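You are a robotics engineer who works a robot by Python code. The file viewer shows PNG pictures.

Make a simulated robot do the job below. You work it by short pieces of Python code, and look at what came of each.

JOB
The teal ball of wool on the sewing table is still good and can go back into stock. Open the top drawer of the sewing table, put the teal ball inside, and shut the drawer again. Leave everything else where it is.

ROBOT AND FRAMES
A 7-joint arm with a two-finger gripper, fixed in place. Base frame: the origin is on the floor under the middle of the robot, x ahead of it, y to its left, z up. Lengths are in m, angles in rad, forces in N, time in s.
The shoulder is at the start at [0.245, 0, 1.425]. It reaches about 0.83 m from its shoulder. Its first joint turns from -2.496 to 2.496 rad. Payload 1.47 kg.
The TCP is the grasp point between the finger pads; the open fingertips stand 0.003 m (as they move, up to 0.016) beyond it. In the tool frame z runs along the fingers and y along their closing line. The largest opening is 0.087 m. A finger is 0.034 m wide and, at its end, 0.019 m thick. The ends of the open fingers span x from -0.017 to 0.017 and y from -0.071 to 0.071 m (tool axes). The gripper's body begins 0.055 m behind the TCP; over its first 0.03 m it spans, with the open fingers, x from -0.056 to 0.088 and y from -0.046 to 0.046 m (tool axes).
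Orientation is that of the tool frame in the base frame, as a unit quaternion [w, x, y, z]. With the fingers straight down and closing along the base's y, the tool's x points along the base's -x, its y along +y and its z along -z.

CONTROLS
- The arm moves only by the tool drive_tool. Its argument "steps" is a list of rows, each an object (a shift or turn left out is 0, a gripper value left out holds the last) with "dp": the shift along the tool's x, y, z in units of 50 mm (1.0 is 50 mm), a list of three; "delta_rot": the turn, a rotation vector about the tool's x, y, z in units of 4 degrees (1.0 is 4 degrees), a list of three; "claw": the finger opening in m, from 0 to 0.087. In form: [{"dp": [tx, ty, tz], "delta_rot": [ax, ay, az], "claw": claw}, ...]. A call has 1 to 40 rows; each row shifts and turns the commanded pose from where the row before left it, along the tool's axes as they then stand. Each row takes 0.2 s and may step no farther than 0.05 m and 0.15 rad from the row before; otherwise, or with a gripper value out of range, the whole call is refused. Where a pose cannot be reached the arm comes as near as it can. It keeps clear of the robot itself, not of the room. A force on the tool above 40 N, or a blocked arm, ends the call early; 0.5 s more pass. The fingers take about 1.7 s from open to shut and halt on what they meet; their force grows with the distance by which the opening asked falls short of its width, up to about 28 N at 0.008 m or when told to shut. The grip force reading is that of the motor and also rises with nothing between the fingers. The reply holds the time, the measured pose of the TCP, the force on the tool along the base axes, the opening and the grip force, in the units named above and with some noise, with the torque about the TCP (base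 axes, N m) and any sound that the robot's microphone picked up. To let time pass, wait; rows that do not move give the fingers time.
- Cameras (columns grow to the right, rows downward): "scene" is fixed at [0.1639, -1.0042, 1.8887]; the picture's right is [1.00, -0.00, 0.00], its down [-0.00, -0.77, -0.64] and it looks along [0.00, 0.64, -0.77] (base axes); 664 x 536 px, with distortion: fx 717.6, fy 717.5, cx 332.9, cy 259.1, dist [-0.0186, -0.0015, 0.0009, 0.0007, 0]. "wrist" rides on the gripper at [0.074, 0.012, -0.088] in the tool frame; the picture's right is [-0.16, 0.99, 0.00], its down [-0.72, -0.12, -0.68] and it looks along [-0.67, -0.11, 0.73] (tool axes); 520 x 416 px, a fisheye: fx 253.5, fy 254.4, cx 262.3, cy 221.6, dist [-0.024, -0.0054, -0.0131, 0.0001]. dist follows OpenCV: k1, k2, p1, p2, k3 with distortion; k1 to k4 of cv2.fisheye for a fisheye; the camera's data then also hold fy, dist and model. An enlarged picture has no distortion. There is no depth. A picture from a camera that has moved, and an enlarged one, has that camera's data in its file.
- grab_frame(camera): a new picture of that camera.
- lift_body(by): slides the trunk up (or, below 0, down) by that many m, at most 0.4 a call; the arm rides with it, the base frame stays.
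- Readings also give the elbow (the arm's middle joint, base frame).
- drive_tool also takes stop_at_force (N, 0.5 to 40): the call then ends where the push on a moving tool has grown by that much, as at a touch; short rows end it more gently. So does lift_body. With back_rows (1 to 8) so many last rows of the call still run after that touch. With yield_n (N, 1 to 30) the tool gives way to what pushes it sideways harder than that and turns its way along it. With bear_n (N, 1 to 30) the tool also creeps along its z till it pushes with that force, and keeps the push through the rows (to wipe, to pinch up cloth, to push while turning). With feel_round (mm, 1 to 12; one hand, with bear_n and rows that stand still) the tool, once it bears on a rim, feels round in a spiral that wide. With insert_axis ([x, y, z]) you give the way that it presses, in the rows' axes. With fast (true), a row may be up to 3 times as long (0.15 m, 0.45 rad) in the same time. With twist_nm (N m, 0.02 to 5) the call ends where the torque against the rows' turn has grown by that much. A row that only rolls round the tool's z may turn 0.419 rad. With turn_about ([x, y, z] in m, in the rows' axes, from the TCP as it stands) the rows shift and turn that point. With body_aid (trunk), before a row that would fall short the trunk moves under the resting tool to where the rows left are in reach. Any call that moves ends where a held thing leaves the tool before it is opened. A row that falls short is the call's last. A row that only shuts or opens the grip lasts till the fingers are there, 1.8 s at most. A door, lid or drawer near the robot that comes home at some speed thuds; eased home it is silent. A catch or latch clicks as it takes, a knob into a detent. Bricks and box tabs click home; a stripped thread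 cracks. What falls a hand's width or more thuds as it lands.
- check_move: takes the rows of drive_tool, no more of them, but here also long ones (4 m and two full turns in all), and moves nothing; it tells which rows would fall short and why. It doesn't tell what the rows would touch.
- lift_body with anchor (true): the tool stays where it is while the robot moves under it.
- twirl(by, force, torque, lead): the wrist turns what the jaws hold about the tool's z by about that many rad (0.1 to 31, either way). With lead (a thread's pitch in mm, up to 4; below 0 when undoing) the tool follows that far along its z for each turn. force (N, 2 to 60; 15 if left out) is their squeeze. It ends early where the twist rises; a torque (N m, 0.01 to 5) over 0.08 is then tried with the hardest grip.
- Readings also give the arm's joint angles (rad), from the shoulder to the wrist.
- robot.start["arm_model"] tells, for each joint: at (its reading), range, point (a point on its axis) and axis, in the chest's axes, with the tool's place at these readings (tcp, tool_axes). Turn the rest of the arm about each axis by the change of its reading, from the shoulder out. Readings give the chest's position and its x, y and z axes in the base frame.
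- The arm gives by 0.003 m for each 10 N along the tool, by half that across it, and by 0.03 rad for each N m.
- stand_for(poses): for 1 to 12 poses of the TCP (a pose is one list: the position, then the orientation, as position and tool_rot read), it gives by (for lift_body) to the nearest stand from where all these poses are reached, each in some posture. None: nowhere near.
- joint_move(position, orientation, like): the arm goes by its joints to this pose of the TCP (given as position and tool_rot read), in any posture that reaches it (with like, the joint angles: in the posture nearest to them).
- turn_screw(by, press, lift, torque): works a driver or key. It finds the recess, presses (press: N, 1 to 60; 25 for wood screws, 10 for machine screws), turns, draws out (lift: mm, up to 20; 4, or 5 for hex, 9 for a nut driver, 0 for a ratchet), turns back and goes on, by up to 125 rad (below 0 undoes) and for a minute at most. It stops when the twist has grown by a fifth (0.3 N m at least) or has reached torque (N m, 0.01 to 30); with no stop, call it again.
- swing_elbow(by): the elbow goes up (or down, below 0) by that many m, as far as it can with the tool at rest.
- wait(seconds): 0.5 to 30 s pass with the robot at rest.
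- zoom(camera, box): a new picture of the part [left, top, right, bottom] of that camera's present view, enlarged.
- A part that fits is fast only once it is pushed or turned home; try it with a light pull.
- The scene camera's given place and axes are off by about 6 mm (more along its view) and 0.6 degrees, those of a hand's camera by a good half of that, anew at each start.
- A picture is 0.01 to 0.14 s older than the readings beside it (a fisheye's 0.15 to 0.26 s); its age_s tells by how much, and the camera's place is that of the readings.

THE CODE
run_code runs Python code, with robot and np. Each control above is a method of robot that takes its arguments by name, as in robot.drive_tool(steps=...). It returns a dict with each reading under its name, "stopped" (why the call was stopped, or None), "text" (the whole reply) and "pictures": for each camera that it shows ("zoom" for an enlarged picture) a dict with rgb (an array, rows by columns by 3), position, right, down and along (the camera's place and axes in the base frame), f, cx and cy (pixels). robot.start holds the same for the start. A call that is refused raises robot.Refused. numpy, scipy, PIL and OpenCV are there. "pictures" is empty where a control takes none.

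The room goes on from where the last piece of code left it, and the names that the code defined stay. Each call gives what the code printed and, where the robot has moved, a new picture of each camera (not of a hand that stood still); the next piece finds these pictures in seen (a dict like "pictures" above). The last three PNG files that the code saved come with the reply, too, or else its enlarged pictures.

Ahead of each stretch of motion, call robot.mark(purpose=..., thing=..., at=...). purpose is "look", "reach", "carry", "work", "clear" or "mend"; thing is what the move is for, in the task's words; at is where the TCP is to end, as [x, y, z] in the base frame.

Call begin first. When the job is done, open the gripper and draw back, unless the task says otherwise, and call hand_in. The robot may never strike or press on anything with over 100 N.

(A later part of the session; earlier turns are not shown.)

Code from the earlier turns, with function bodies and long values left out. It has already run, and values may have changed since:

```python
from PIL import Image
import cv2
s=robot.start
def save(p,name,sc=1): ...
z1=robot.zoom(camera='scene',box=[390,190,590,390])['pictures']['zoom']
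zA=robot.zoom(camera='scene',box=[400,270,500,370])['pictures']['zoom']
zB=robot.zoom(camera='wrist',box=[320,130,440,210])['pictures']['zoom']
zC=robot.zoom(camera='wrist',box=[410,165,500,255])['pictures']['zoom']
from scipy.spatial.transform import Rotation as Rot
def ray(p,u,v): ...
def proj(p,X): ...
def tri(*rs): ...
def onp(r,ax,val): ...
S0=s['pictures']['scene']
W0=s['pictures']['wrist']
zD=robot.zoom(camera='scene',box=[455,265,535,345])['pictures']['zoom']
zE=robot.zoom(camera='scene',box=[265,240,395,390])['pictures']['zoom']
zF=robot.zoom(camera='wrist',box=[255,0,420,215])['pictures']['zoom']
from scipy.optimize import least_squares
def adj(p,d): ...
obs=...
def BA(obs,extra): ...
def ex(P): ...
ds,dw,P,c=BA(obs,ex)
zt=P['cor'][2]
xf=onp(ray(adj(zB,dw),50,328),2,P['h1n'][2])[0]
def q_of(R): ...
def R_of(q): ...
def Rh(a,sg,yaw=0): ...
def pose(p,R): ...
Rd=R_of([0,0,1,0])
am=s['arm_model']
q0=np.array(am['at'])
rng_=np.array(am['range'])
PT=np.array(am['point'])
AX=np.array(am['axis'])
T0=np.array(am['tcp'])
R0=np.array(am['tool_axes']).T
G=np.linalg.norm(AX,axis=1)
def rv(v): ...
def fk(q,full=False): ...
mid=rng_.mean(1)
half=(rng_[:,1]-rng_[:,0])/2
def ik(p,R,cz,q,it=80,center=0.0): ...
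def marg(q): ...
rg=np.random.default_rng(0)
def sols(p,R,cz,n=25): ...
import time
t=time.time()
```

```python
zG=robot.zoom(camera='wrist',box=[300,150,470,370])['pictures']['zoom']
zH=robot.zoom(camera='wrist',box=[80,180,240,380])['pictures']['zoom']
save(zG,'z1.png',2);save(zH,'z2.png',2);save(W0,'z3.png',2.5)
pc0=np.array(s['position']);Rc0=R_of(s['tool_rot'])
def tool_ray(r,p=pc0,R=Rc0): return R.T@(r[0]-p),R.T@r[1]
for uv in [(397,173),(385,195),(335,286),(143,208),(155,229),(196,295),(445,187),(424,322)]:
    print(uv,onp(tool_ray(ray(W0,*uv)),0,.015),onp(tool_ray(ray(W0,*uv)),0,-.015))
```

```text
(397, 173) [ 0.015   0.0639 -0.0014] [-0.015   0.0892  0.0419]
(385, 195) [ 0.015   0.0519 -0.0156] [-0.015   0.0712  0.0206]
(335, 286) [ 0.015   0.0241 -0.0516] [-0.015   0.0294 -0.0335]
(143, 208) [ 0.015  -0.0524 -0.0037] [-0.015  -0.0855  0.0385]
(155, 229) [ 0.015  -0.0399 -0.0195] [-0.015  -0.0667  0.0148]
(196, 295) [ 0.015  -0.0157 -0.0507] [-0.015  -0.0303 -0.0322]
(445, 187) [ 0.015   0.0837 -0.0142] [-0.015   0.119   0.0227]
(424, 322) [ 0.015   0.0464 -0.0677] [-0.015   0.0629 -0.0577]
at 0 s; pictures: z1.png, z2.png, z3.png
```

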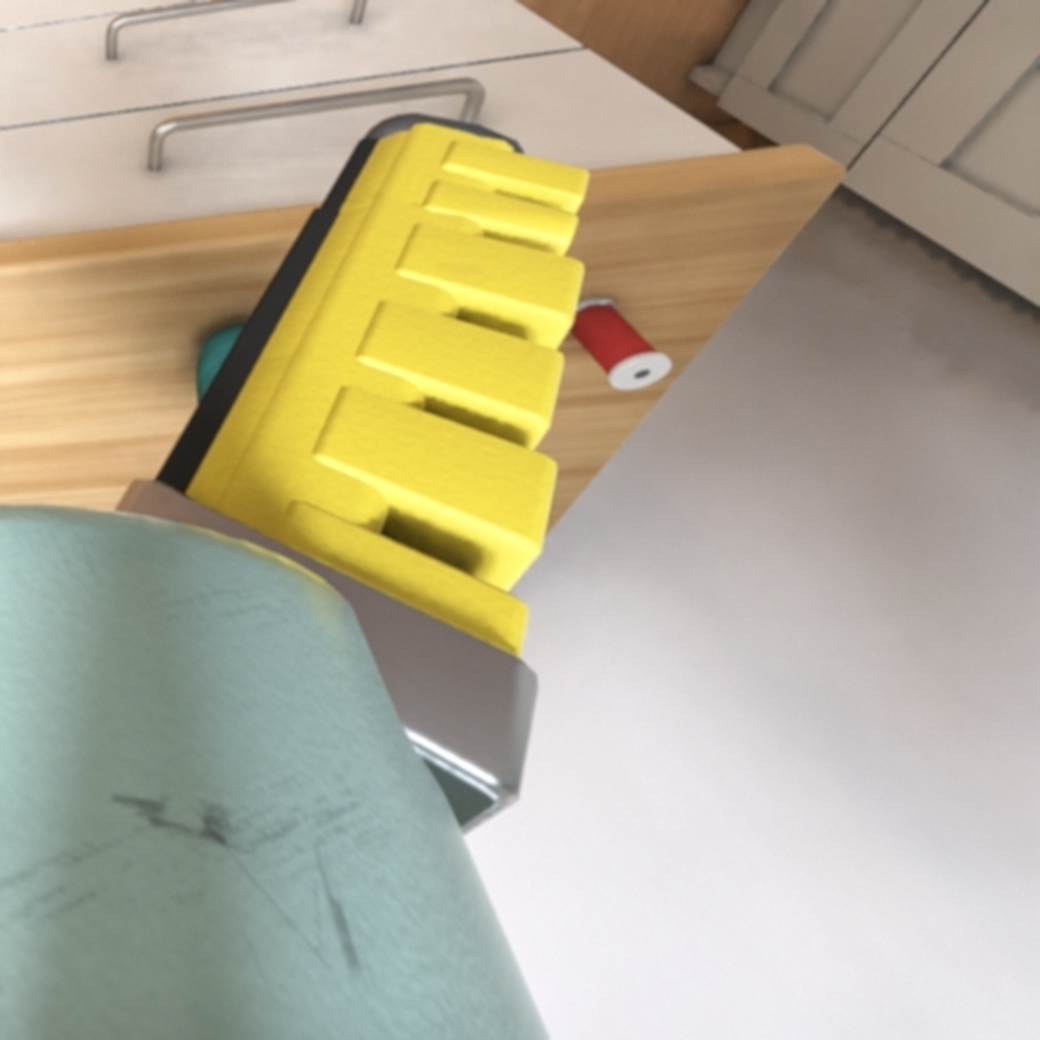

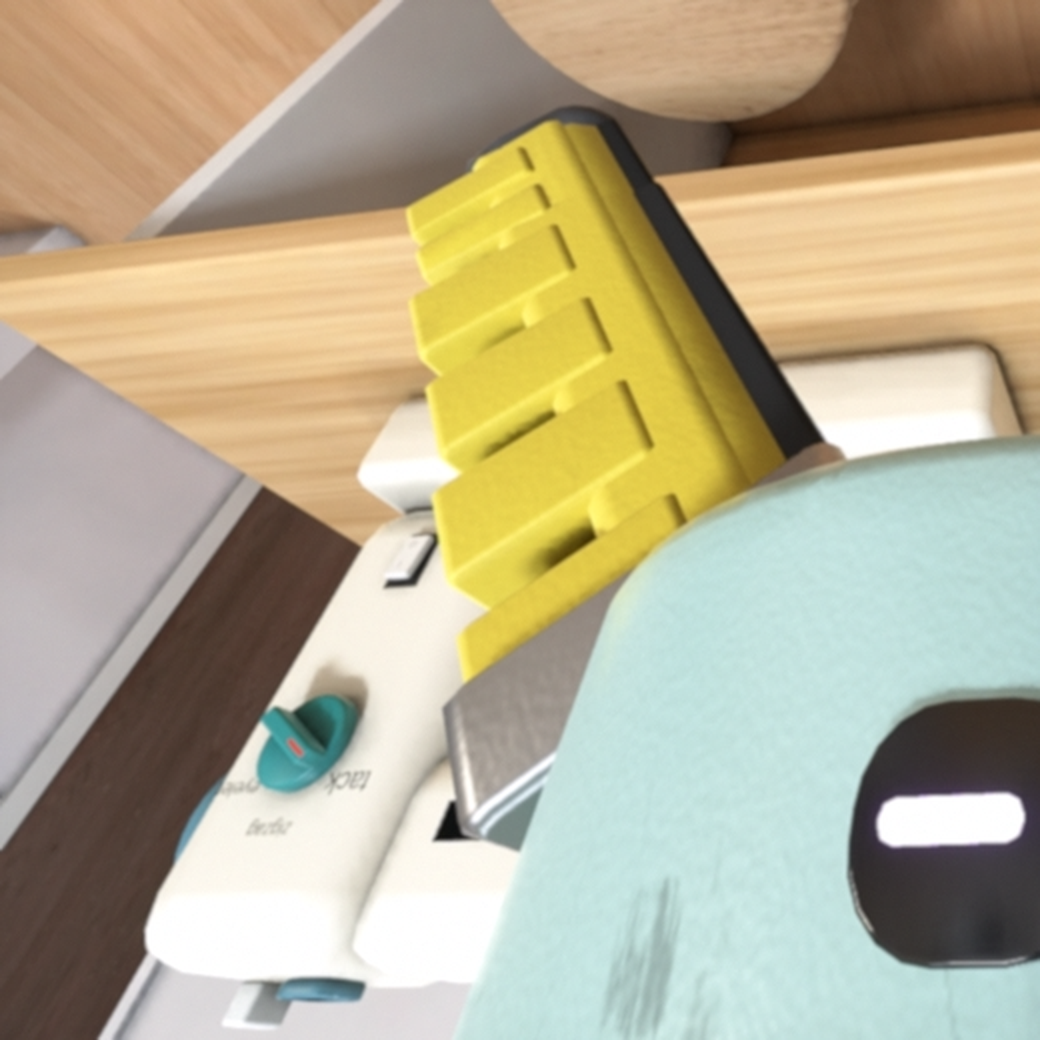

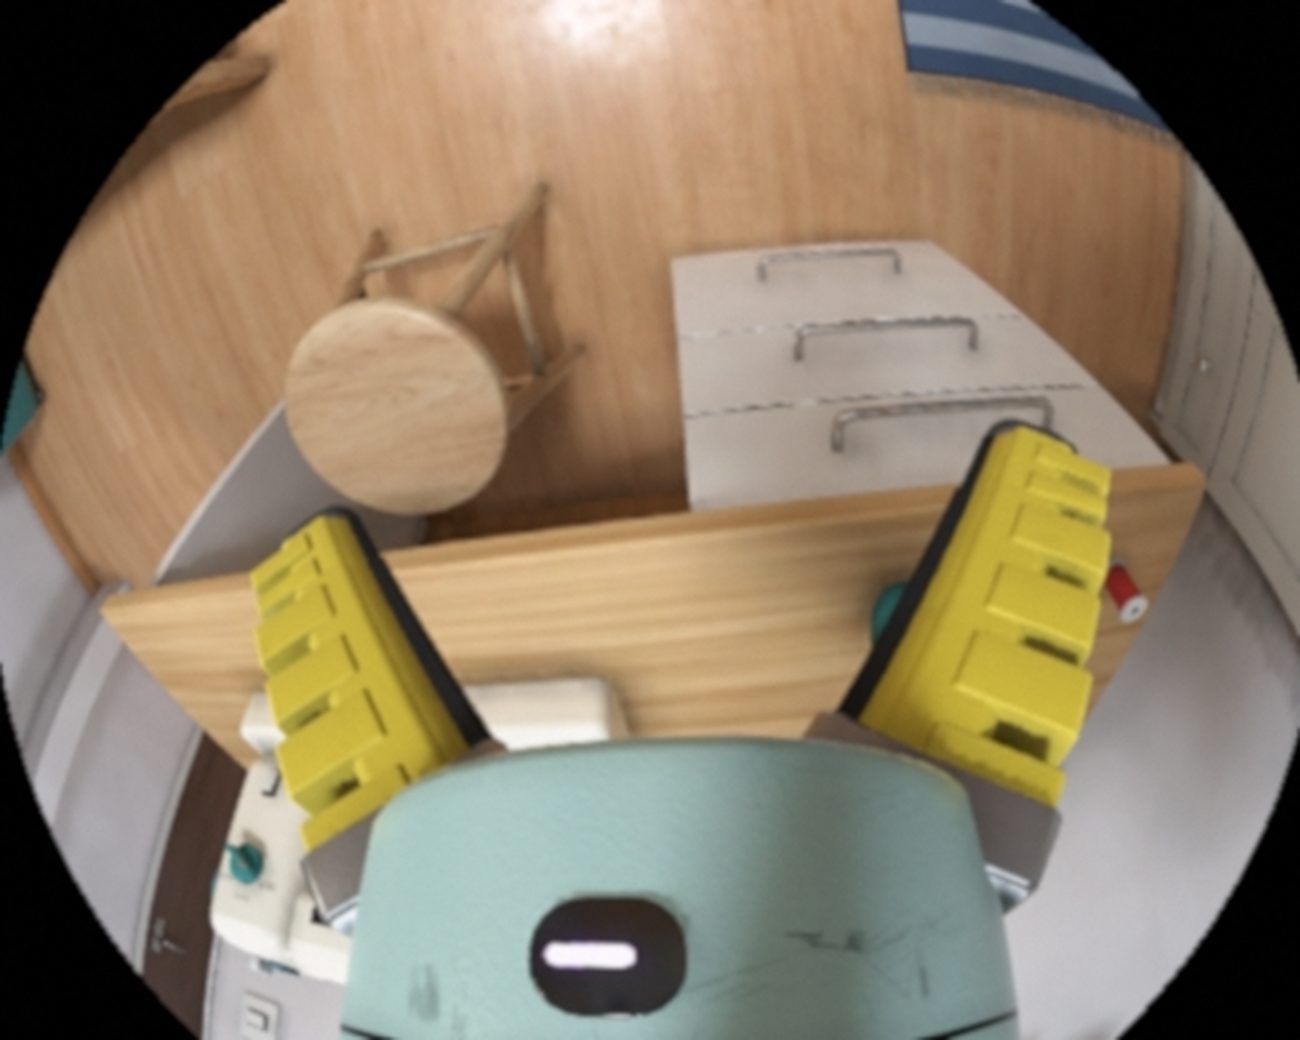

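```python
from scipy.spatial.transform import Slerp
def seg(p1,R1,p2,R2,n):
    sl=Slerp([0,1],Rot.from_matrix([R1,R2]))
    return [(np.array(p1)+(np.array(p2)-p1)*t,sl(t).as_matrix()) for t in np.arange(1,n+1)/n]
def follow(path,cz,q,center=.3):
    qs=[];es=[]
    for p,R in path:
        q,e=ik(p,R,cz,q,it=30,center=center);qs.append(q);es.append(e)
    return np.array(qs),np.array(es)
for sg in (1,-1):
 for a in (30,35,40,45):
  for by in (-.18,-.22,-.26,-.30,-.34):
    R=Rh(a,sg);g=np.array([.357,-.15,.632]);pre=g-R[:,2]*.07
    pa=seg(pc0+[0,0,by],Rc0,pre,R,14)+seg(pre,R,g,R,3)
    qs,es=follow(pa,1.3396+by,q0)
    q2,e2=follow(seg(g,R,g-[.24,0,0],R,12),1.3396+by,qs[-1])
    print(sg,a,by,'app %.3f %.2f'%(es.max(),min(map(marg,qs[3:]))),'pull %.3f %.2f step %.2f'%(e2.max(),min(map(marg,q2)),np.abs(np.diff(q2,axis=0)*G).max()),qs[-1].round(2),q2[-1].round(2))
```

```text
1 30 -0.18 app 0.000 0.00 pull 0.046 0.00 step 0.48 [ 1.49 -0.11  0.28  0.28  1.73 -0.46 -0.69] [ 2.46  0.09  0.14  0.22  0.7  -0.68 -1.12]
1 30 -0.22 app 0.000 0.00 pull 0.020 0.00 step 0.63 [ 1.57 -0.13  0.35  0.39  1.78 -0.46 -0.36] [ 2.46  0.12  0.16  0.21  0.76 -0.68 -1.08]
1 30 -0.26 app 0.000 0.00 pull 0.029 0.00 step 1.10 [ 1.68 -0.13  0.41  0.47  1.81 -0.46 -0.08] [ 2.46  0.19  0.15  0.11  0.65 -0.68 -1.2 ]
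1 30 -0.3 app 0.001 0.00 pull 0.034 0.00 step 0.25 [ 1.81 -0.11  0.44  0.54  1.85 -0.47  0.18] [ 2.11 -0.02  0.63  0.31  2.01 -0.68 -0.69]
1 30 -0.34 app 0.007 0.00 pull 0.042 0.00 step 0.14 [ 1.91 -0.07  0.46  0.6   1.93 -0.48  0.44] [ 2.28  0.01  0.63  0.38  2.11 -0.68 -0.45]
1 35 -0.18 app 0.000 0.00 pull 0.034 0.00 step 0.50 [ 1.48 -0.12  0.3   0.34  1.67 -0.43 -0.48] [ 2.46  0.09  0.13  0.23  0.68 -0.67 -1.09]
1 35 -0.22 app 0.000 0.01 pull 0.007 0.00 step 0.56 [ 1.56 -0.14  0.37  0.44  1.69 -0.44 -0.16] [ 2.46  0.13  0.15  0.19  0.7  -0.68 -1.1 ]
1 35 -0.26 app 0.000 0.00 pull 0.027 0.00 step 0.28 [ 1.68 -0.13  0.42  0.52  1.72 -0.45  0.12] [ 1.84 -0.02  0.63  0.18  1.87 -0.68 -1.04]
1 35 -0.3 app 0.000 0.00 pull 0.023 0.00 step 0.23 [ 1.8  -0.1   0.45  0.58  1.77 -0.47  0.38] [ 2.13 -0.01  0.63  0.32  1.97 -0.68 -0.66]
1 35 -0.34 app 0.006 0.00 pull 0.033 0.00 step 0.17 [ 1.9  -0.05  0.46  0.64  1.87 -0.49  0.64] [ 2.29  0.02  0.63  0.4   2.07 -0.68 -0.41]
1 40 -0.18 app 0.000 0.00 pull 0.020 0.00 step 0.64 [ 1.45 -0.13  0.31  0.39  1.57 -0.41 -0.26] [ 2.46  0.1   0.12  0.22  0.64 -0.65 -1.08]
1 40 -0.22 app 0.000 0.00 pull 0.000 0.09 step 0.51 [ 1.54 -0.14  0.39  0.48  1.59 -0.42  0.06] [ 2.14  0.13  0.33  0.13  0.98 -0.64 -1.23]
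1 40 -0.26 app 0.000 0.00 pull 0.003 0.00 step 0.37 [ 1.67 -0.12  0.44  0.56  1.62 -0.45  0.33] [ 1.91 -0.02  0.62  0.22  1.82 -0.68 -0.94]
1 40 -0.3 app 0.000 0.00 pull 0.012 0.00 step 0.20 [ 1.78 -0.08  0.46  0.62  1.69 -0.47  0.58] [ 2.15  0.    0.63  0.34  1.93 -0.68 -0.61]
1 40 -0.34 app 0.006 0.00 pull 0.024 0.00 step 0.32 [ 1.73 -0.02  0.63  0.65  1.98 -0.39  0.75] [ 2.31  0.03  0.63  0.42  2.04 -0.68 -0.37]
1 45 -0.18 app 0.000 0.00 pull 0.006 0.00 step 0.49 [ 1.4  -0.14  0.34  0.43  1.46 -0.39 -0.01] [ 2.46  0.11  0.11  0.2   0.6  -0.61 -1.09]
1 45 -0.22 app 0.000 0.00 pull 0.000 0.11 step 0.22 [ 1.51 -0.14  0.4   0.52  1.47 -0.42  0.29] [ 2.    0.02  0.48  0.23  1.46 -0.64 -0.97]
1 45 -0.26 app 0.000 0.00 pull 0.000 0.01 step 0.15 [ 1.64 -0.11  0.44  0.59  1.51 -0.45  0.54] [ 2.15  0.02  0.52  0.33  1.63 -0.68 -0.68]
1 45 -0.3 app 0.004 0.00 pull 0.002 0.00 step 0.18 [ 1.61 -0.06  0.62  0.65  1.74 -0.38  0.84] [ 2.17  0.01  0.63  0.37  1.9  -0.68 -0.54]
1 45 -0.34 app 0.016 0.00 pull 0.016 0.00 step 0.26 [ 1.68 -0.    0.63  0.65  1.96 -0.41  0.83] [ 2.32  0.04  0.63  0.44  2.02 -0.68 -0.31]
-1 30 -0.18 app 0.072 0.00 pull 0.158 0.00 step 0.34 [ 1.47 -0.12  0.39  0.45  1.57 -0.37 -3.  ] [ 2.31  0.01  0.45  0.46  1.57 -0.61 -3.  ]
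-1 30 -0.22 app 0.043 0.00 pull 0.126 0.00 step 0.27 [ 1.64 -0.12  0.37  0.49  1.59 -0.44 -3.  ] [ 2.46 -0.02  0.31  0.54  1.45 -0.68 -3.  ]
-1 30 -0.26 app 0.015 0.00 pull 0.104 0.00 step 0.38 [ 1.78 -0.12  0.34  0.53  1.62 -0.5  -3.  ] [ 2.37  0.01  0.45  0.5   1.75 -0.68 -3.  ]
-1 30 -0.3 app 0.000 0.01 pull 0.090 0.00 step 0.21 [ 1.83 -0.11  0.42  0.55  1.81 -0.49 -2.95] [ 2.42  0.03  0.49  0.5   1.91 -0.68 -3.  ]
-1 30 -0.34 app 0.000 0.13 pull 0.078 0.00 step 0.16 [ 1.92 -0.07  0.45  0.61  1.91 -0.49 -2.69] [ 2.45  0.05  0.53  0.5   2.08 -0.68 -3.  ]
-1 35 -0.18 app 0.055 0.00 pull 0.157 0.00 step 0.47 [ 1.39 -0.13  0.41  0.45  1.58 -0.35 -3.  ] [ 2.46  0.02  0.26  0.49  1.25 -0.68 -3.  ]
-1 35 -0.22 app 0.027 0.00 pull 0.112 0.00 step 0.30 [ 1.7  -0.13  0.29  0.51  1.39 -0.48 -3.  ] [ 2.29  0.    0.42  0.49  1.56 -0.68 -3.  ]
-1 35 -0.26 app 0.001 0.00 pull 0.094 0.00 step 0.40 [ 1.75 -0.12  0.36  0.53  1.62 -0.49 -3.  ] [ 2.38  0.01  0.45  0.51  1.7  -0.68 -3.  ]
-1 35 -0.3 app 0.000 0.13 pull 0.080 0.00 step 0.32 [ 1.81 -0.1   0.45  0.58  1.77 -0.47 -2.76] [ 2.42  0.04  0.49  0.51  1.88 -0.68 -3.  ]
-1 35 -0.34 app 0.000 0.02 pull 0.068 0.00 step 0.17 [ 1.9  -0.05  0.46  0.64  1.86 -0.49 -2.5 ] [ 2.44  0.06  0.54  0.51  2.06 -0.68 -3.  ]
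-1 40 -0.18 app 0.035 0.00 pull 0.143 0.00 step 0.39 [ 1.54 -0.13  0.27  0.49  1.25 -0.43 -3.  ] [ 2.45  0.01  0.29  0.51  1.22 -0.68 -3.  ]
-1 40 -0.22 app 0.005 0.00 pull 0.103 0.00 step 0.45 [ 1.56 -0.14  0.37  0.5   1.53 -0.43 -3.  ] [ 2.21 -0.01  0.55  0.5   1.7  -0.6  -3.  ]
-1 40 -0.26 app 0.000 0.13 pull 0.084 0.00 step 0.33 [ 1.66 -0.12  0.44  0.56  1.62 -0.44 -2.81] [ 2.37  0.01  0.45  0.52  1.67 -0.68 -3.  ]
-1 40 -0.3 app 0.000 0.04 pull 0.070 0.00 step 0.33 [ 1.78 -0.08  0.46  0.62  1.7  -0.47 -2.56] [ 2.41  0.04  0.5   0.52  1.85 -0.68 -3.  ]
-1 40 -0.34 app 0.005 0.00 pull 0.059 0.00 step 0.34 [ 1.73 -0.02  0.63  0.65  1.98 -0.39 -2.39] [ 2.44  0.07  0.55  0.52  2.03 -0.68 -3.  ]
-1 45 -0.18 app 0.008 0.00 pull 0.114 0.00 step 0.27 [ 1.36 -0.14  0.36  0.46  1.43 -0.38 -3.  ] [ 2.19 -0.02  0.47  0.51  1.37 -0.58 -3.  ]
-1 45 -0.22 app 0.000 0.15 pull 0.101 0.00 step 0.40 [ 1.49 -0.14  0.42  0.52  1.5  -0.41 -2.85] [ 2.36  0.01  0.4   0.53  1.44 -0.67 -3.  ]
-1 45 -0.26 app 0.000 0.04 pull 0.074 0.00 step 0.37 [ 1.62 -0.11  0.46  0.59  1.53 -0.44 -2.59] [ 2.37  0.02  0.46  0.54  1.63 -0.68 -3.  ]
-1 45 -0.3 app 0.004 0.00 pull 0.060 0.00 step 0.29 [ 1.6  -0.06  0.62  0.65  1.75 -0.37 -2.29] [ 2.41  0.04  0.5   0.54  1.82 -0.68 -3.  ]
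-1 45 -0.34 app 0.016 0.00 pull 0.049 0.00 step 0.25 [ 1.68 -0.    0.63  0.65  1.96 -0.41 -2.31] [ 2.43  0.07  0.56  0.53  2.01 -0.68 -3.  ]
at 0 s; pictures: none, as the robot has not moved
```

```python
def rows_of(p,R,path,claw=None):
    rows=[]
    for i,(p2,R2) in enumerate(path):
        r={'dp':[float(v) for v in R.T@(np.array(p2)-p)/.05],'delta_rot':[float(v) for v in Rot.from_matrix(R.T@R2).as_rotvec()/np.radians(4)]}
        if claw is not None: r['claw']=float(claw[i] if hasattr(claw,'__len__') else claw)
        rows.append(r);p,R=np.array(p2),R2
    return rows
for a in (40,45):
  for by in (-.2,-.22,-.24,-.26):
    R=Rh(a,1);g=np.array([.357,-.15,.632-by]);pre=g-R[:,2]*.07
    pa=seg(pc0,Rc0,pre,R,14)+seg(pre,R,g,R,3)+seg(g,R,g-[.24,0,0],R,12)
    print(a,by,robot.check_move(steps=rows_of(pc0,Rc0,pa))['text'])
```

```text
40 -0.2 every row is in reach
40 -0.22 every row is in reach
40 -0.24 every row is in reach
40 -0.26 every row is in reach
45 -0.2 every row is in reach
45 -0.22 every row is in reach
45 -0.24 every row is in reach
45 -0.26 every row is in reach
at 0 s; pictures: scene, wrist
```

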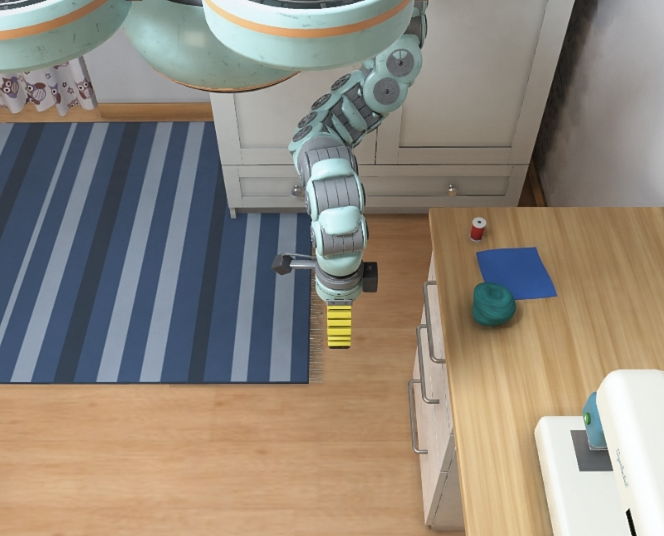

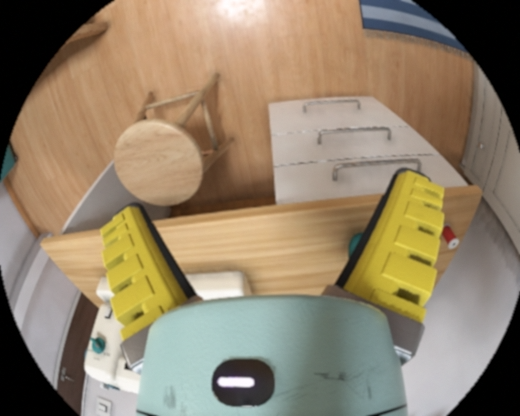

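```python
last=s
def cur(): return np.array(last['position']),R_of(last['tool_rot'])
def do(r):
    global last
    last=r;print(r['text']);return r
def ease(p1,R1,p2,R2,n):
    sl=Slerp([0,1],Rot.from_matrix([R1,R2]));u=np.arange(1,n+1)/n;ts=np.clip(.5*u+.5*(3*u**2-2*u**3),0,1)
    return [(np.array(p1)+(np.array(p2)-p1)*t,sl(t).as_matrix()) for t in ts]
RH=Rh(40,1);g=np.array([.357,-.145,.632]);pre=g-RH[:,2]*.085
robot.mark(purpose='reach',thing='handle of the top drawer',at=g.tolist())
pa=ease(pc0,Rc0,pre+[0,0,.22],RH,16)
r=do(robot.drive_tool(steps=rows_of(pc0,Rc0,pa,.034)))
W1=robot.grab_frame(camera='wrist')['pictures']['wrist'];S1=robot.grab_frame(camera='scene')['pictures']['scene'];p1,R1=cur()
print(pre,proj(W1,[.461,-.198,.77]))
```

```text
t: 3.7
position: [0.2907, -0.1456, 0.9077]
tool_rot: [0.298, 0.641, 0.64, 0.301]
contact_force: [0.6, 0.5, 0.6]
moment: [-0.01, 0.0, 0.04]
grip_width: 0.036
finger_force: 4.8
joint angles: [2.04, -0.099, 0.517, 0.504, 1.834, -0.534, -0.093]
elbow: [0.1156, 0.0115, 1.0754]
joints allow a turn about the tool's z of: [3.142, -2.793]
trunk travel left (down, up): [-0.715, 0.525]
chest position: [0.0002, -0.0003, 1.34]
chest axes: [[1.0, 0.0, 0.0001], [0.0, 1.0, -0.0001], [-0.0001, 0.0001, 1.0]]
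[ 0.2919 -0.145   0.6866] [[272.5387 131.451 ]]
at 4 s; pictures: scene, wrist
```

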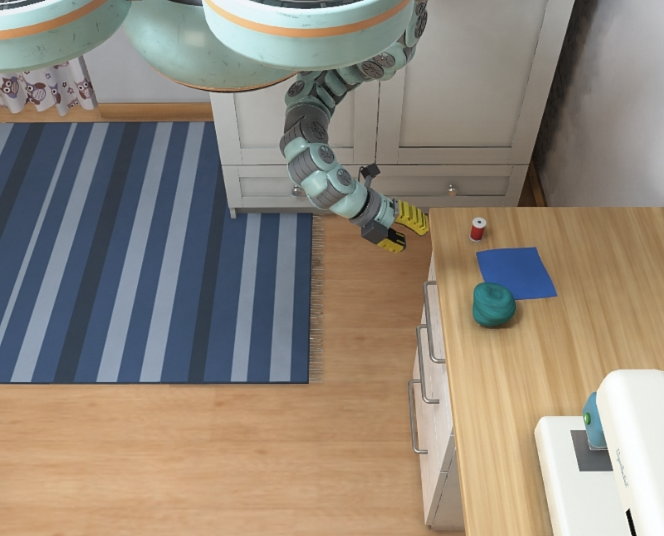

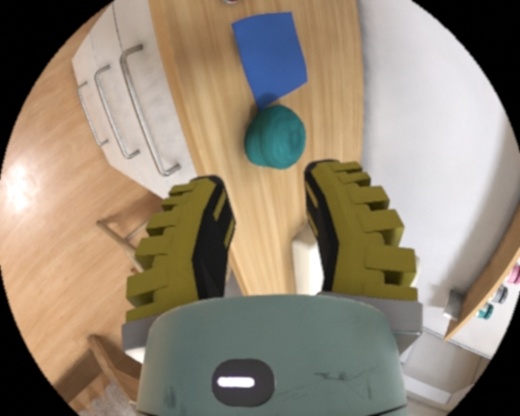

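```python
zI=robot.zoom(camera='wrist',box=[100,35,200,190])['pictures']['zoom']
zJ=robot.zoom(camera='wrist',box=[225,5,325,180])['pictures']['zoom']
zK=robot.zoom(camera='scene',box=[350,155,450,265])['pictures']['zoom']
zJ2=robot.zoom(camera='wrist',box=[235,95,315,175])['pictures']['zoom']
save(zI,'z1.png',2);save(zJ,'z2.png',2);save(zK,'z3.png',1.5)
```

```text
at 4 s; pictures: z1.png, z2.png, z3.png
```

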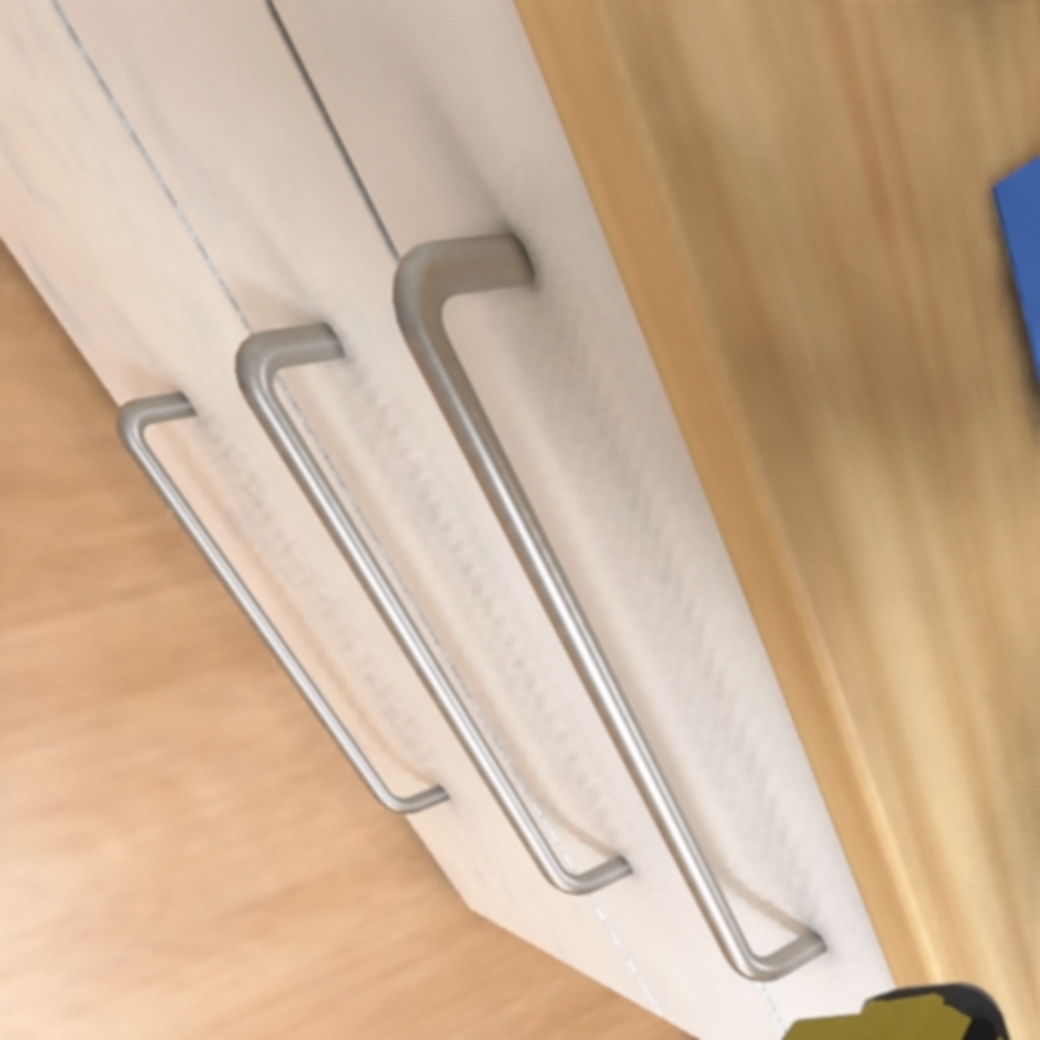

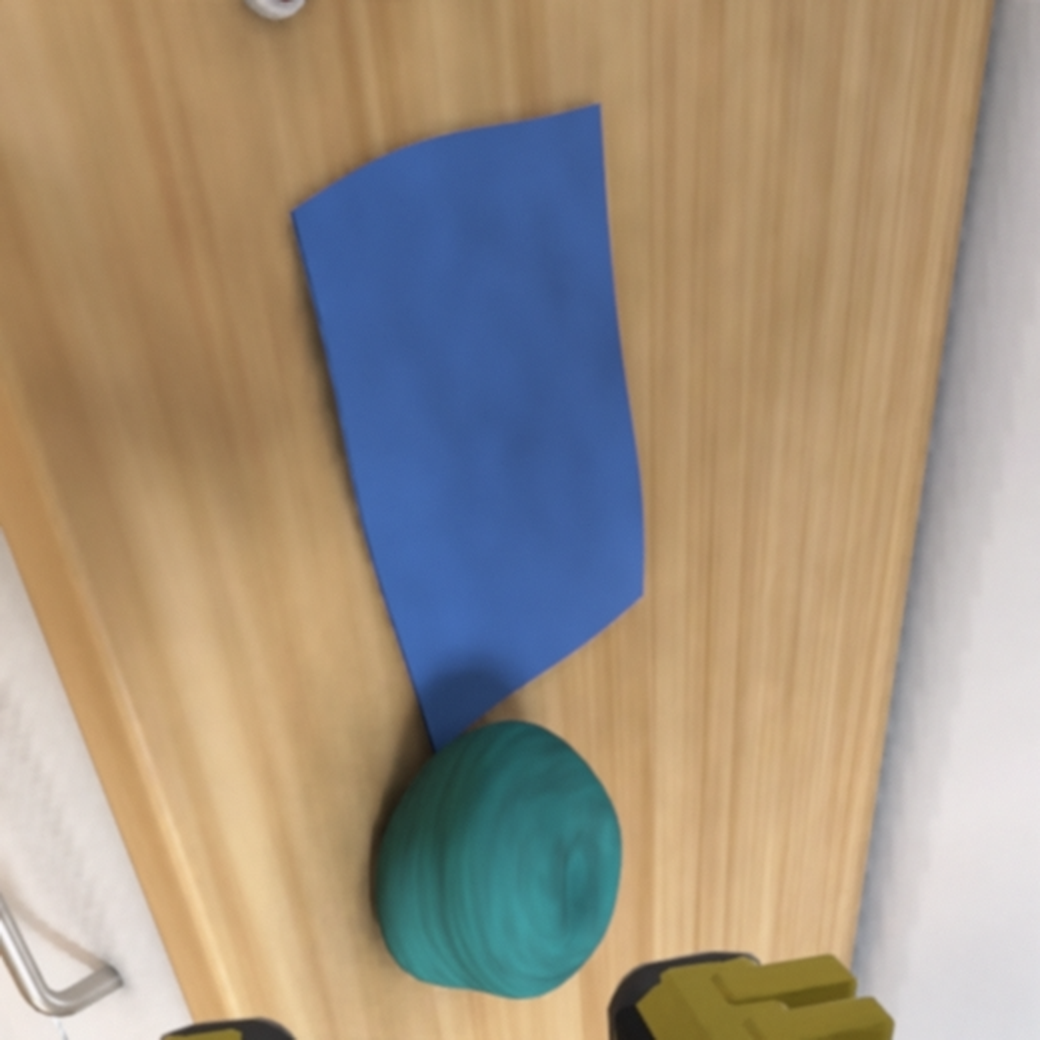

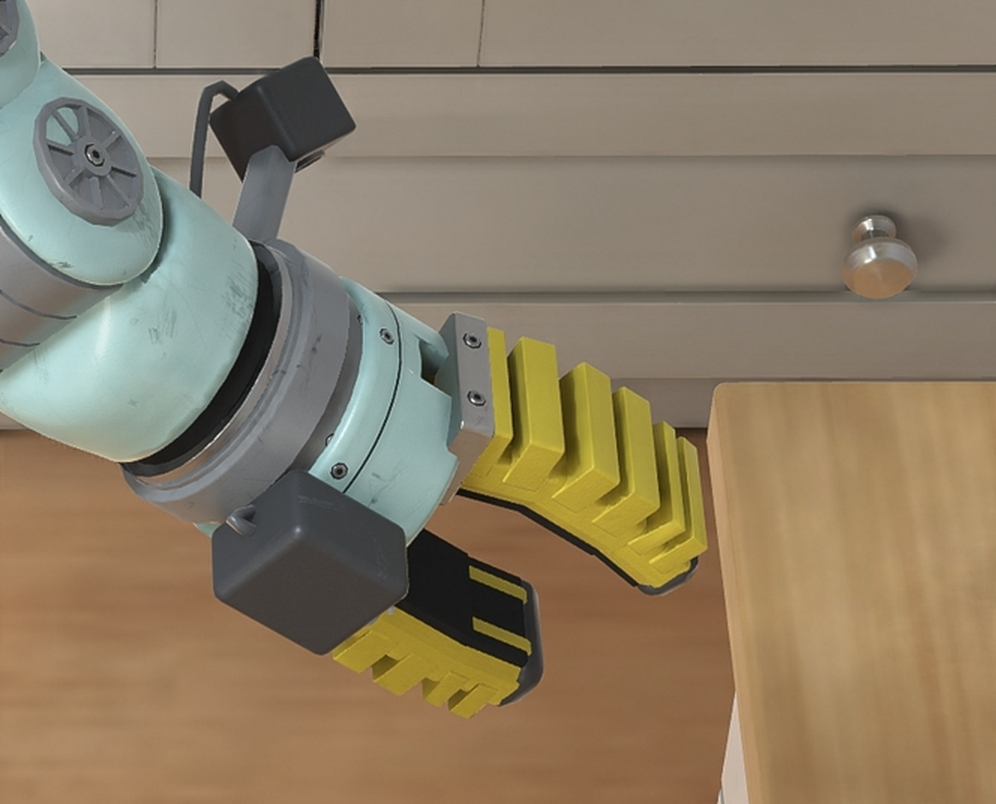

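```python
obs2=obs+[('h1f','w',zI,425/2,283/2),('h1n','w',zI,757/2,966/2),('h2f','w',zI,258/2,358/2),('h2n','w',zI,572/2,882/2),('h3f','w',zI,132/2,417/2),('h3n','w',zI,400/2,805/2),
('c1','w',zJ,293/2,212/2),('c1','s',z1,294,167.5),('c2','w',zJ,599/2,103/2),('c2','s',z1,455,153),('c3','w',zJ,642/2,596/2),('c3','s',z1,511.5,283.5),
('fn','w',zI,818/2,941/2),('fn','w',zB,50,328),('ff','w',zI,520/2,258/2),
('padR','w',zG,312/2,210/2),('padL','w',zH,660/2,184/2),('tipR','w',zG,366/2,141/2),('tipL','w',zH,614/2,123/2)]
def ex2(P):
    t=lambda n:Rc0.T@(P[n]-pc0)
    r=ex(P)+[(P['c1'][2]-P['cor'][2]-.002)/.002,(P['c2'][2]-P['cor'][2]-.002)/.002,(P['c3'][2]-P['cor'][2]-.002)/.002,(P['fn'][2]-P['h1n'][2])/.001,(P['ff'][2]-P['h1n'][2])/.001]
    for a,b in (('padR','padL'),('tipR','tipL')):
        r+=[(t(a)[0]-.0145)/.002,(t(a)[0]-t(b)[0])/.0003,(t(a)[1]+t(b)[1])/.001,(t(a)[2]-t(b)[2])/.001]
    return r
ds,dw,P,c=BA(obs2,ex2)
print(ds,dw,c)
for k,v in P.items():print(k,v)
print([Rc0.T@(P[n]-pc0) for n in('padR','padL','tipR','tipL')])
zt=P['cor'][2]
print('edge top',onp(ray(adj(zI,dw),935/2,965/2),2,zt),onp(ray(adj(zI,dw),600/2,20/2),2,zt))
print('edge low',onp(ray(adj(zI,dw),893/2,985/2),2,zt-.025),onp(ray(adj(zI,dw),513/2,0),2,zt-.025))
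print('pole',tri(ray(adj(zD,ds),520/1.5,292/1.5),ray(adj(zJ,dw),578/2,868/2)))
print('centre',tri(ray(adj(zD,ds),482/1.5,395/1.5),ray(adj(zJ,dw),498/2,868/2)))
save(zJ2,'z1.png',1.5)
```

```text
[-0.003   0.0014 -0.0037 -0.0027 -0.0046  0.0056] [-0.0044 -0.0003  0.0015 -0.0017  0.0031 -0.0043] 21.45526389474215
c1 [ 0.4527 -0.049   0.7382]
c2 [ 0.5812 -0.0349  0.7387]
c3 [ 0.5993 -0.1633  0.7393]
cor [0.3695 0.085  0.7361]
ff [ 0.387  -0.0408  0.6258]
fn [ 0.387  -0.2431  0.6263]
h1f [ 0.3605 -0.0428  0.6255]
h1n [ 0.3592 -0.2393  0.6258]
h2f [ 0.3604 -0.0426  0.4536]
h2n [ 0.3593 -0.2392  0.4539]
h3f [ 0.3609 -0.0424  0.1879]
h3n [ 0.3596 -0.2392  0.188 ]
knob [0.5543 0.7056 0.1603]
padL [ 0.1507 -0.4051  0.9808]
padR [ 0.1504 -0.3118  0.9803]
rug [0.0767 0.0606 0.0051]
rug2 [-0.0401  0.0658  0.0062]
spool [ 0.4587 -0.0041  0.7861]
tip [ 0.165  -0.4237  0.9634]
tipL [ 0.1514 -0.4168  0.9666]
tipR [ 0.151  -0.2995  0.9662]
[array([ 0.0143,  0.0468, -0.0138]), array([ 0.0142, -0.0465, -0.0143]), array([0.0137, 0.0591, 0.0003]), array([ 0.0135, -0.0583, -0.0001])]
edge top [ 0.3675 -0.2138  0.7361] [ 0.3676 -0.0231  0.7361]
edge low [ 0.3647 -0.2267  0.7111] [ 0.3666 -0.0155  0.7111]
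pole (array([ 0.4635, -0.2029,  0.7997]), [0.0014, 0.0014])
centre (array([ 0.4604, -0.206 ,  0.7706]), [0.0019, 0.0019])
at 4 s; pictures: z1.png
```

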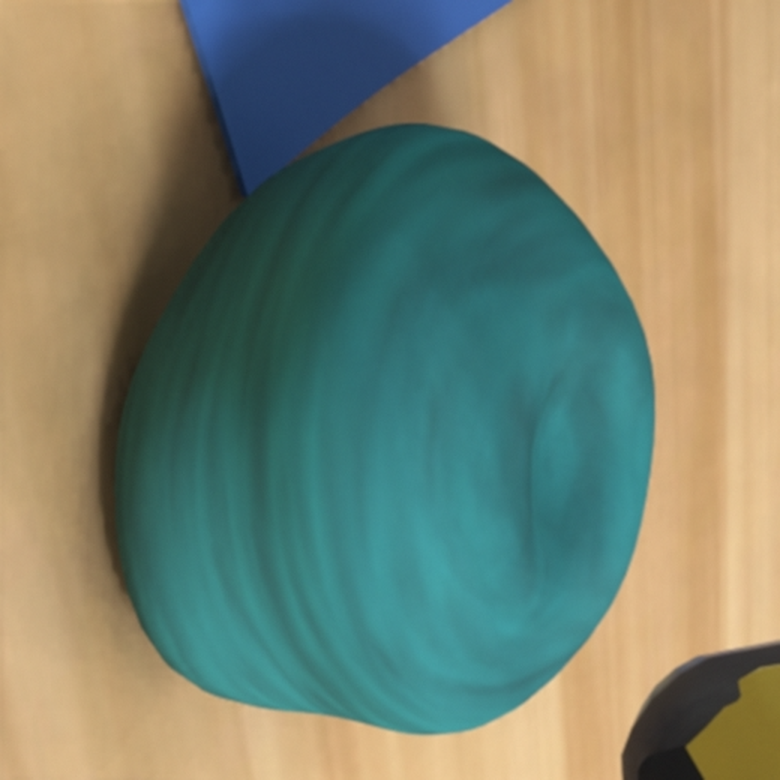

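```python
g=np.array([.355,-.145,.627])
robot.mark(purpose='reach',thing='handle of the top drawer',at=g.tolist())
r=do(robot.lift_body(by=-.227))
W2=robot.grab_frame(camera='wrist')['pictures']['wrist'];p2,R2=cur()
def overlay(p,d,pts,name,sc=2):
    im=cv2.resize(p['rgb'],None,fx=sc,fy=sc,interpolation=cv2.INTER_CUBIC).copy()
    for u,v in proj(adj(p,d),np.array(pts,float)):
        if abs(u)<5e3 and abs(v)<5e3: cv2.circle(im,(int((u+.5)*sc),int((v+.5)*sc)),3,(255,0,0),-1)
    Image.fromarray(im).save(name)
bar=[[.357,y,.626] for y in np.linspace(-.23,-.05,10)]
overlay(W2,dw,bar+[P['fn'],P['ff']],'z1.png',2.5)
zL=robot.zoom(camera='wrist',box=[190,10,350,260])['pictures']['zoom']
overlay(zL,dw,bar+[P['fn'],P['ff']],'z2.png',2)
```

```text
t: 7.4
position: [0.2903, -0.1457, 0.6813]
tool_rot: [0.297, 0.642, 0.64, 0.3]
contact_force: [0.5, 1.3, 0.1]
moment: [0.0, 0.0, -0.02]
grip_width: 0.036
finger_force: 4.2
joint angles: [2.04, -0.099, 0.52, 0.506, 1.84, -0.534, -0.094]
elbow: [0.1152, 0.0115, 0.8483]
trunk travel left (down, up): [-0.488, 0.752]
chest position: [-0.0005, 0.0002, 1.1136]
chest axes: [[1.0, 0.0, 0.0], [0.0, 1.0, 0.0], [0.0, 0.0, 1.0]]
at 7 s; pictures: scene, wrist, z1.png, z2.png
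```

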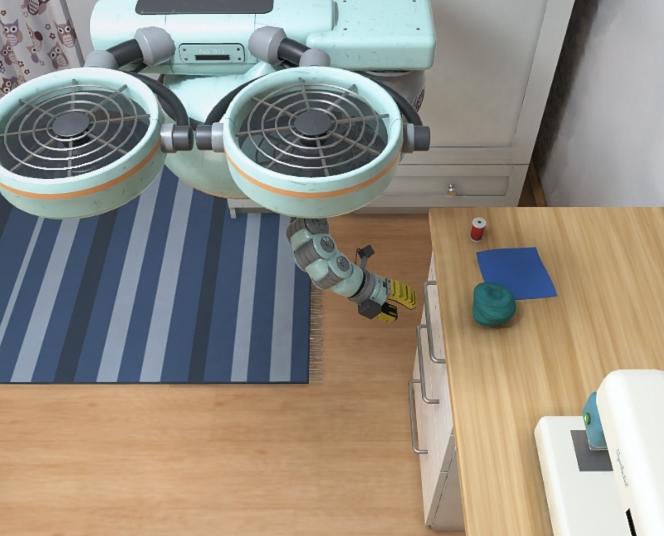

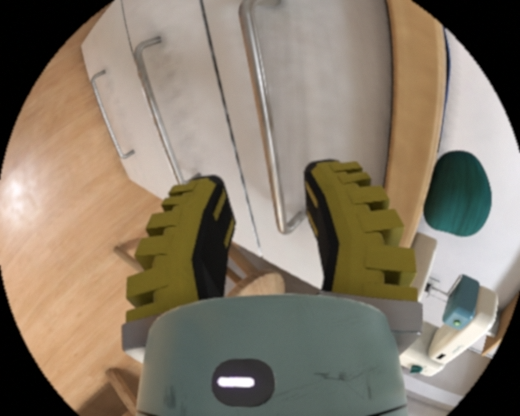

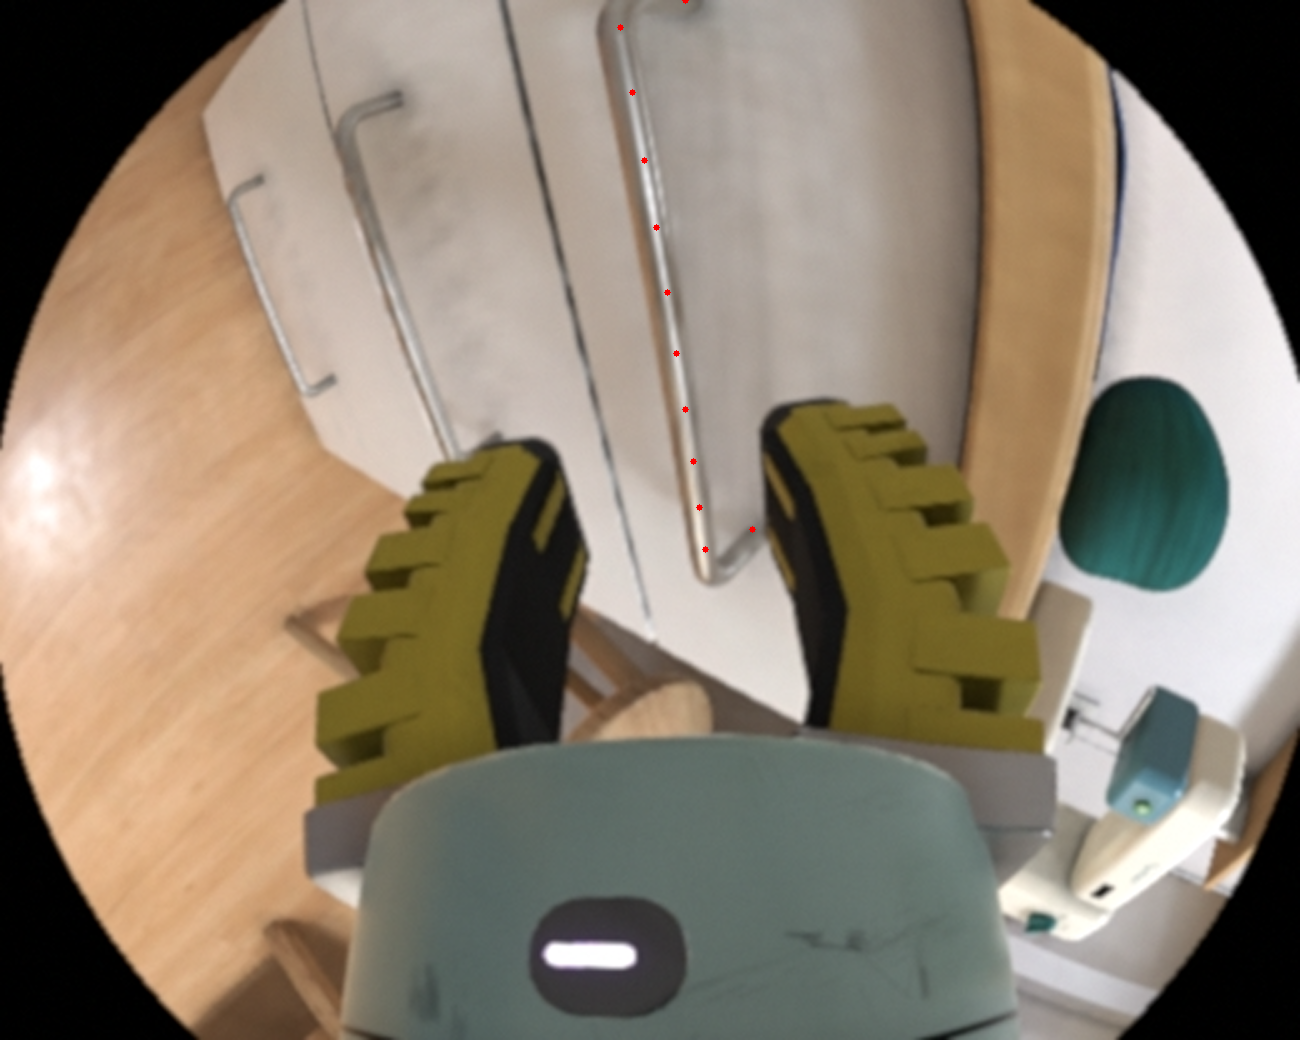

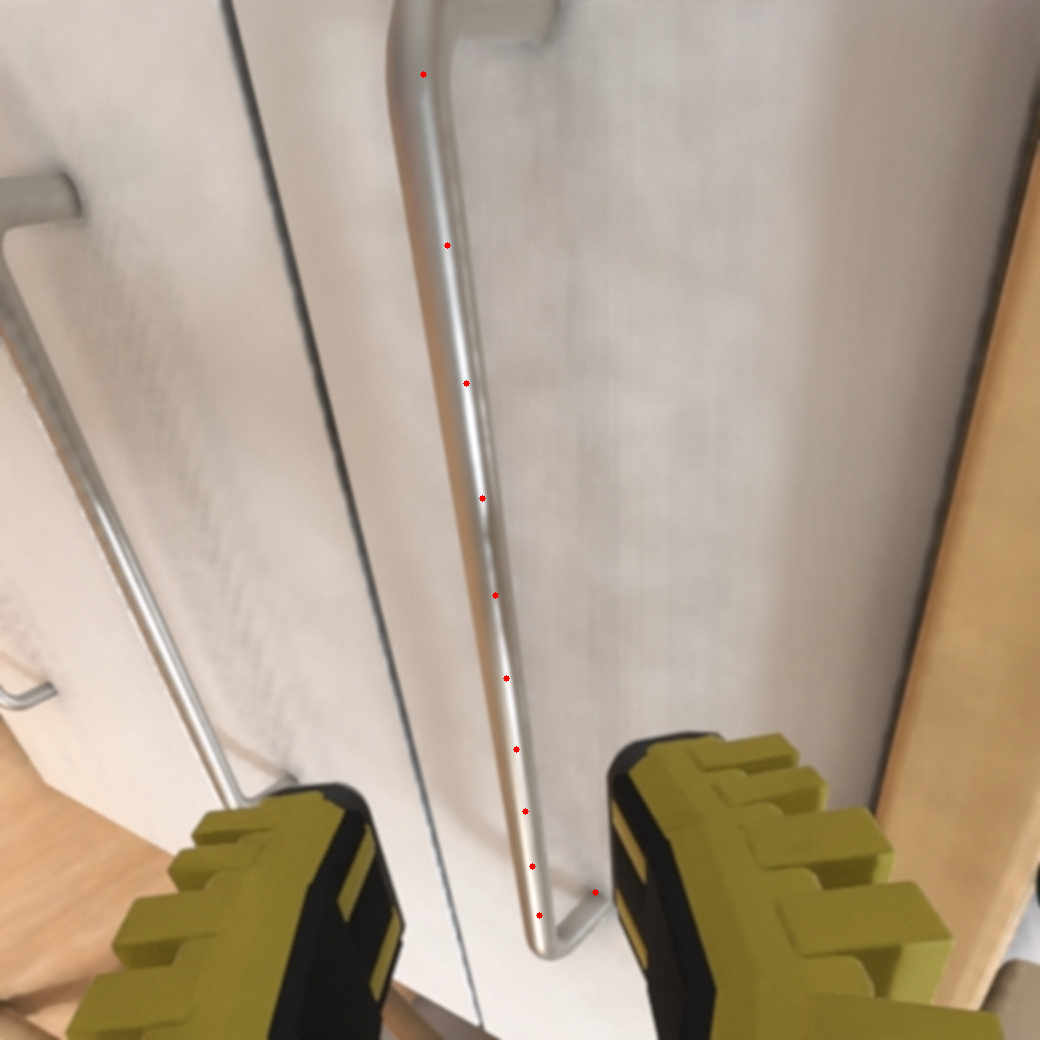

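```python
for uv in [(782,735),(720,735),(812,768),(870,808),(918,883),(630,745),(612,780),(200,815),(345,790)]:
    t=onp(tool_ray(ray(adj(zL,dw),uv[0]/2,uv[1]/2),p2,R2),0,.015)
    print(uv,t,RH@t)
obs3=obs2+[('h1n','w',zL,545/2,948/2),('fn','w',zL,600/2,903/2),('h2f','w',W2,347/2.5-.5,120/2.5-.5),('h3f','w',W2,233/2.5-.5,198/2.5-.5),('h3n','w',W2,310/2.5-.5,391/2.5-.5)]
ds,dw,P,c=BA(obs3,ex2)
print(ds,dw,c)
for k in ('h1f','h1n','fn','ff','cor'):print(k,P[k])
zM=robot.zoom(camera='wrist',box=[412,140,504,245])['pictures']['zoom']
```

```text
(782, 735) [0.015  0.0428 0.011 ] [0.036  0.015  0.0257]
(720, 735) [0.015  0.0343 0.0133] [0.0323 0.015  0.0177]
(812, 768) [0.015  0.0441 0.0014] [0.0294 0.015  0.0329]
(870, 808) [ 0.015   0.048  -0.0093] [0.0237 0.015  0.0427]
(918, 883) [ 0.015   0.0477 -0.0242] [0.0121 0.015  0.0521]
(630, 745) [0.015  0.0208 0.0139] [0.024 0.015 0.007]
(612, 780) [0.015  0.0169 0.0048] [0.0145 0.015  0.0099]
(200, 815) [ 0.015  -0.0481  0.0097] [-0.0234  0.015  -0.0431]
(345, 790) [ 0.015  -0.0244  0.0116] [-0.0068  0.015  -0.0261]
[-0.0007 -0.0011 -0.0021 -0.0062 -0.0076  0.0029] [-0.0046 -0.0006  0.0038 -0.0014  0.0036 -0.0116] 62.140854854982834
h1f [ 0.3573 -0.0462  0.6274]
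h1n [ 0.3568 -0.242   0.6277]
fn [ 0.3851 -0.2442  0.6289]
ff [ 0.3846 -0.0431  0.6277]
cor [0.3661 0.0819 0.7349]
at 7 s; pictures: 045_zoom.png
```

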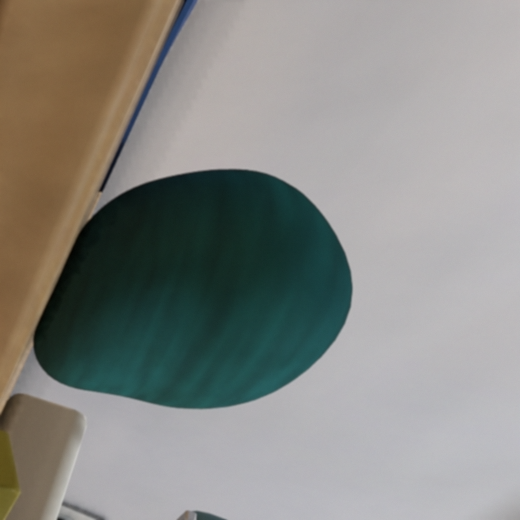

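```python
g=np.array([.352,-.145,.6285])
robot.mark(purpose='reach',thing='handle of the top drawer',at=g.tolist())
p,R=cur()
r=do(robot.drive_tool(steps=rows_of(p,R,ease(p,R,g,RH,7),.022)))
if r['stopped'] is None and np.linalg.norm(r['contact_force'])<5:
    save(robot.grab_frame(camera='wrist')['pictures']['wrist'],'z1.png',2)
    r=do(robot.drive_tool(steps=[{'claw':0.0}]))
save(robot.zoom(camera='scene',box=[385,270,475,370])['pictures']['zoom'],'z2.png',1.5)
```

```text
t: 9.3
position: [0.3521, -0.144, 0.6272]
tool_rot: [0.302, 0.641, 0.639, 0.299]
contact_force: [0.1, 0.8, -0.4]
moment: [-0.01, 0.01, 0.02]
grip_width: 0.0235
finger_force: 5.1
joint angles: [1.639, -0.14, 0.358, 0.468, 1.55, -0.449, -0.063]
elbow: [0.1487, 0.0055, 0.8128]
joints allow a turn about the tool's z of: [3.316, -2.967]
trunk travel left (down, up): [-0.488, 0.752]
chest position: [-0.0005, 0.0002, 1.1135]
chest axes: [[1.0, 0.0, 0.0], [0.0, 1.0, 0.0], [0.0, 0.0, 1.0]]
t: 10.6
position: [0.3552, -0.1449, 0.6276]
tool_rot: [0.304, 0.639, 0.64, 0.301]
contact_force: [5.8, -0.3, 0.3]
mean force: [2.78, -0.12, 0.47]
moment: [-0.02, 0.01, 0.01]
grip_width: 0.0046
finger_force: 26.3
joint angles: [1.63, -0.141, 0.353, 0.468, 1.546, -0.449, -0.061]
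elbow: [0.1465, 0.003, 0.8062]
joints allow a turn about the tool's z of: [3.316, -2.967]
trunk travel left (down, up): [-0.488, 0.752]
chest position: [0.0018, -0.0003, 1.1139]
chest axes: [[1.0, 0.0, 0.0016], [0.0, 1.0, -0.0001], [-0.0016, 0.0001, 1.0]]
at 11 s; pictures: scene, wrist, z1.png, z2.png
```

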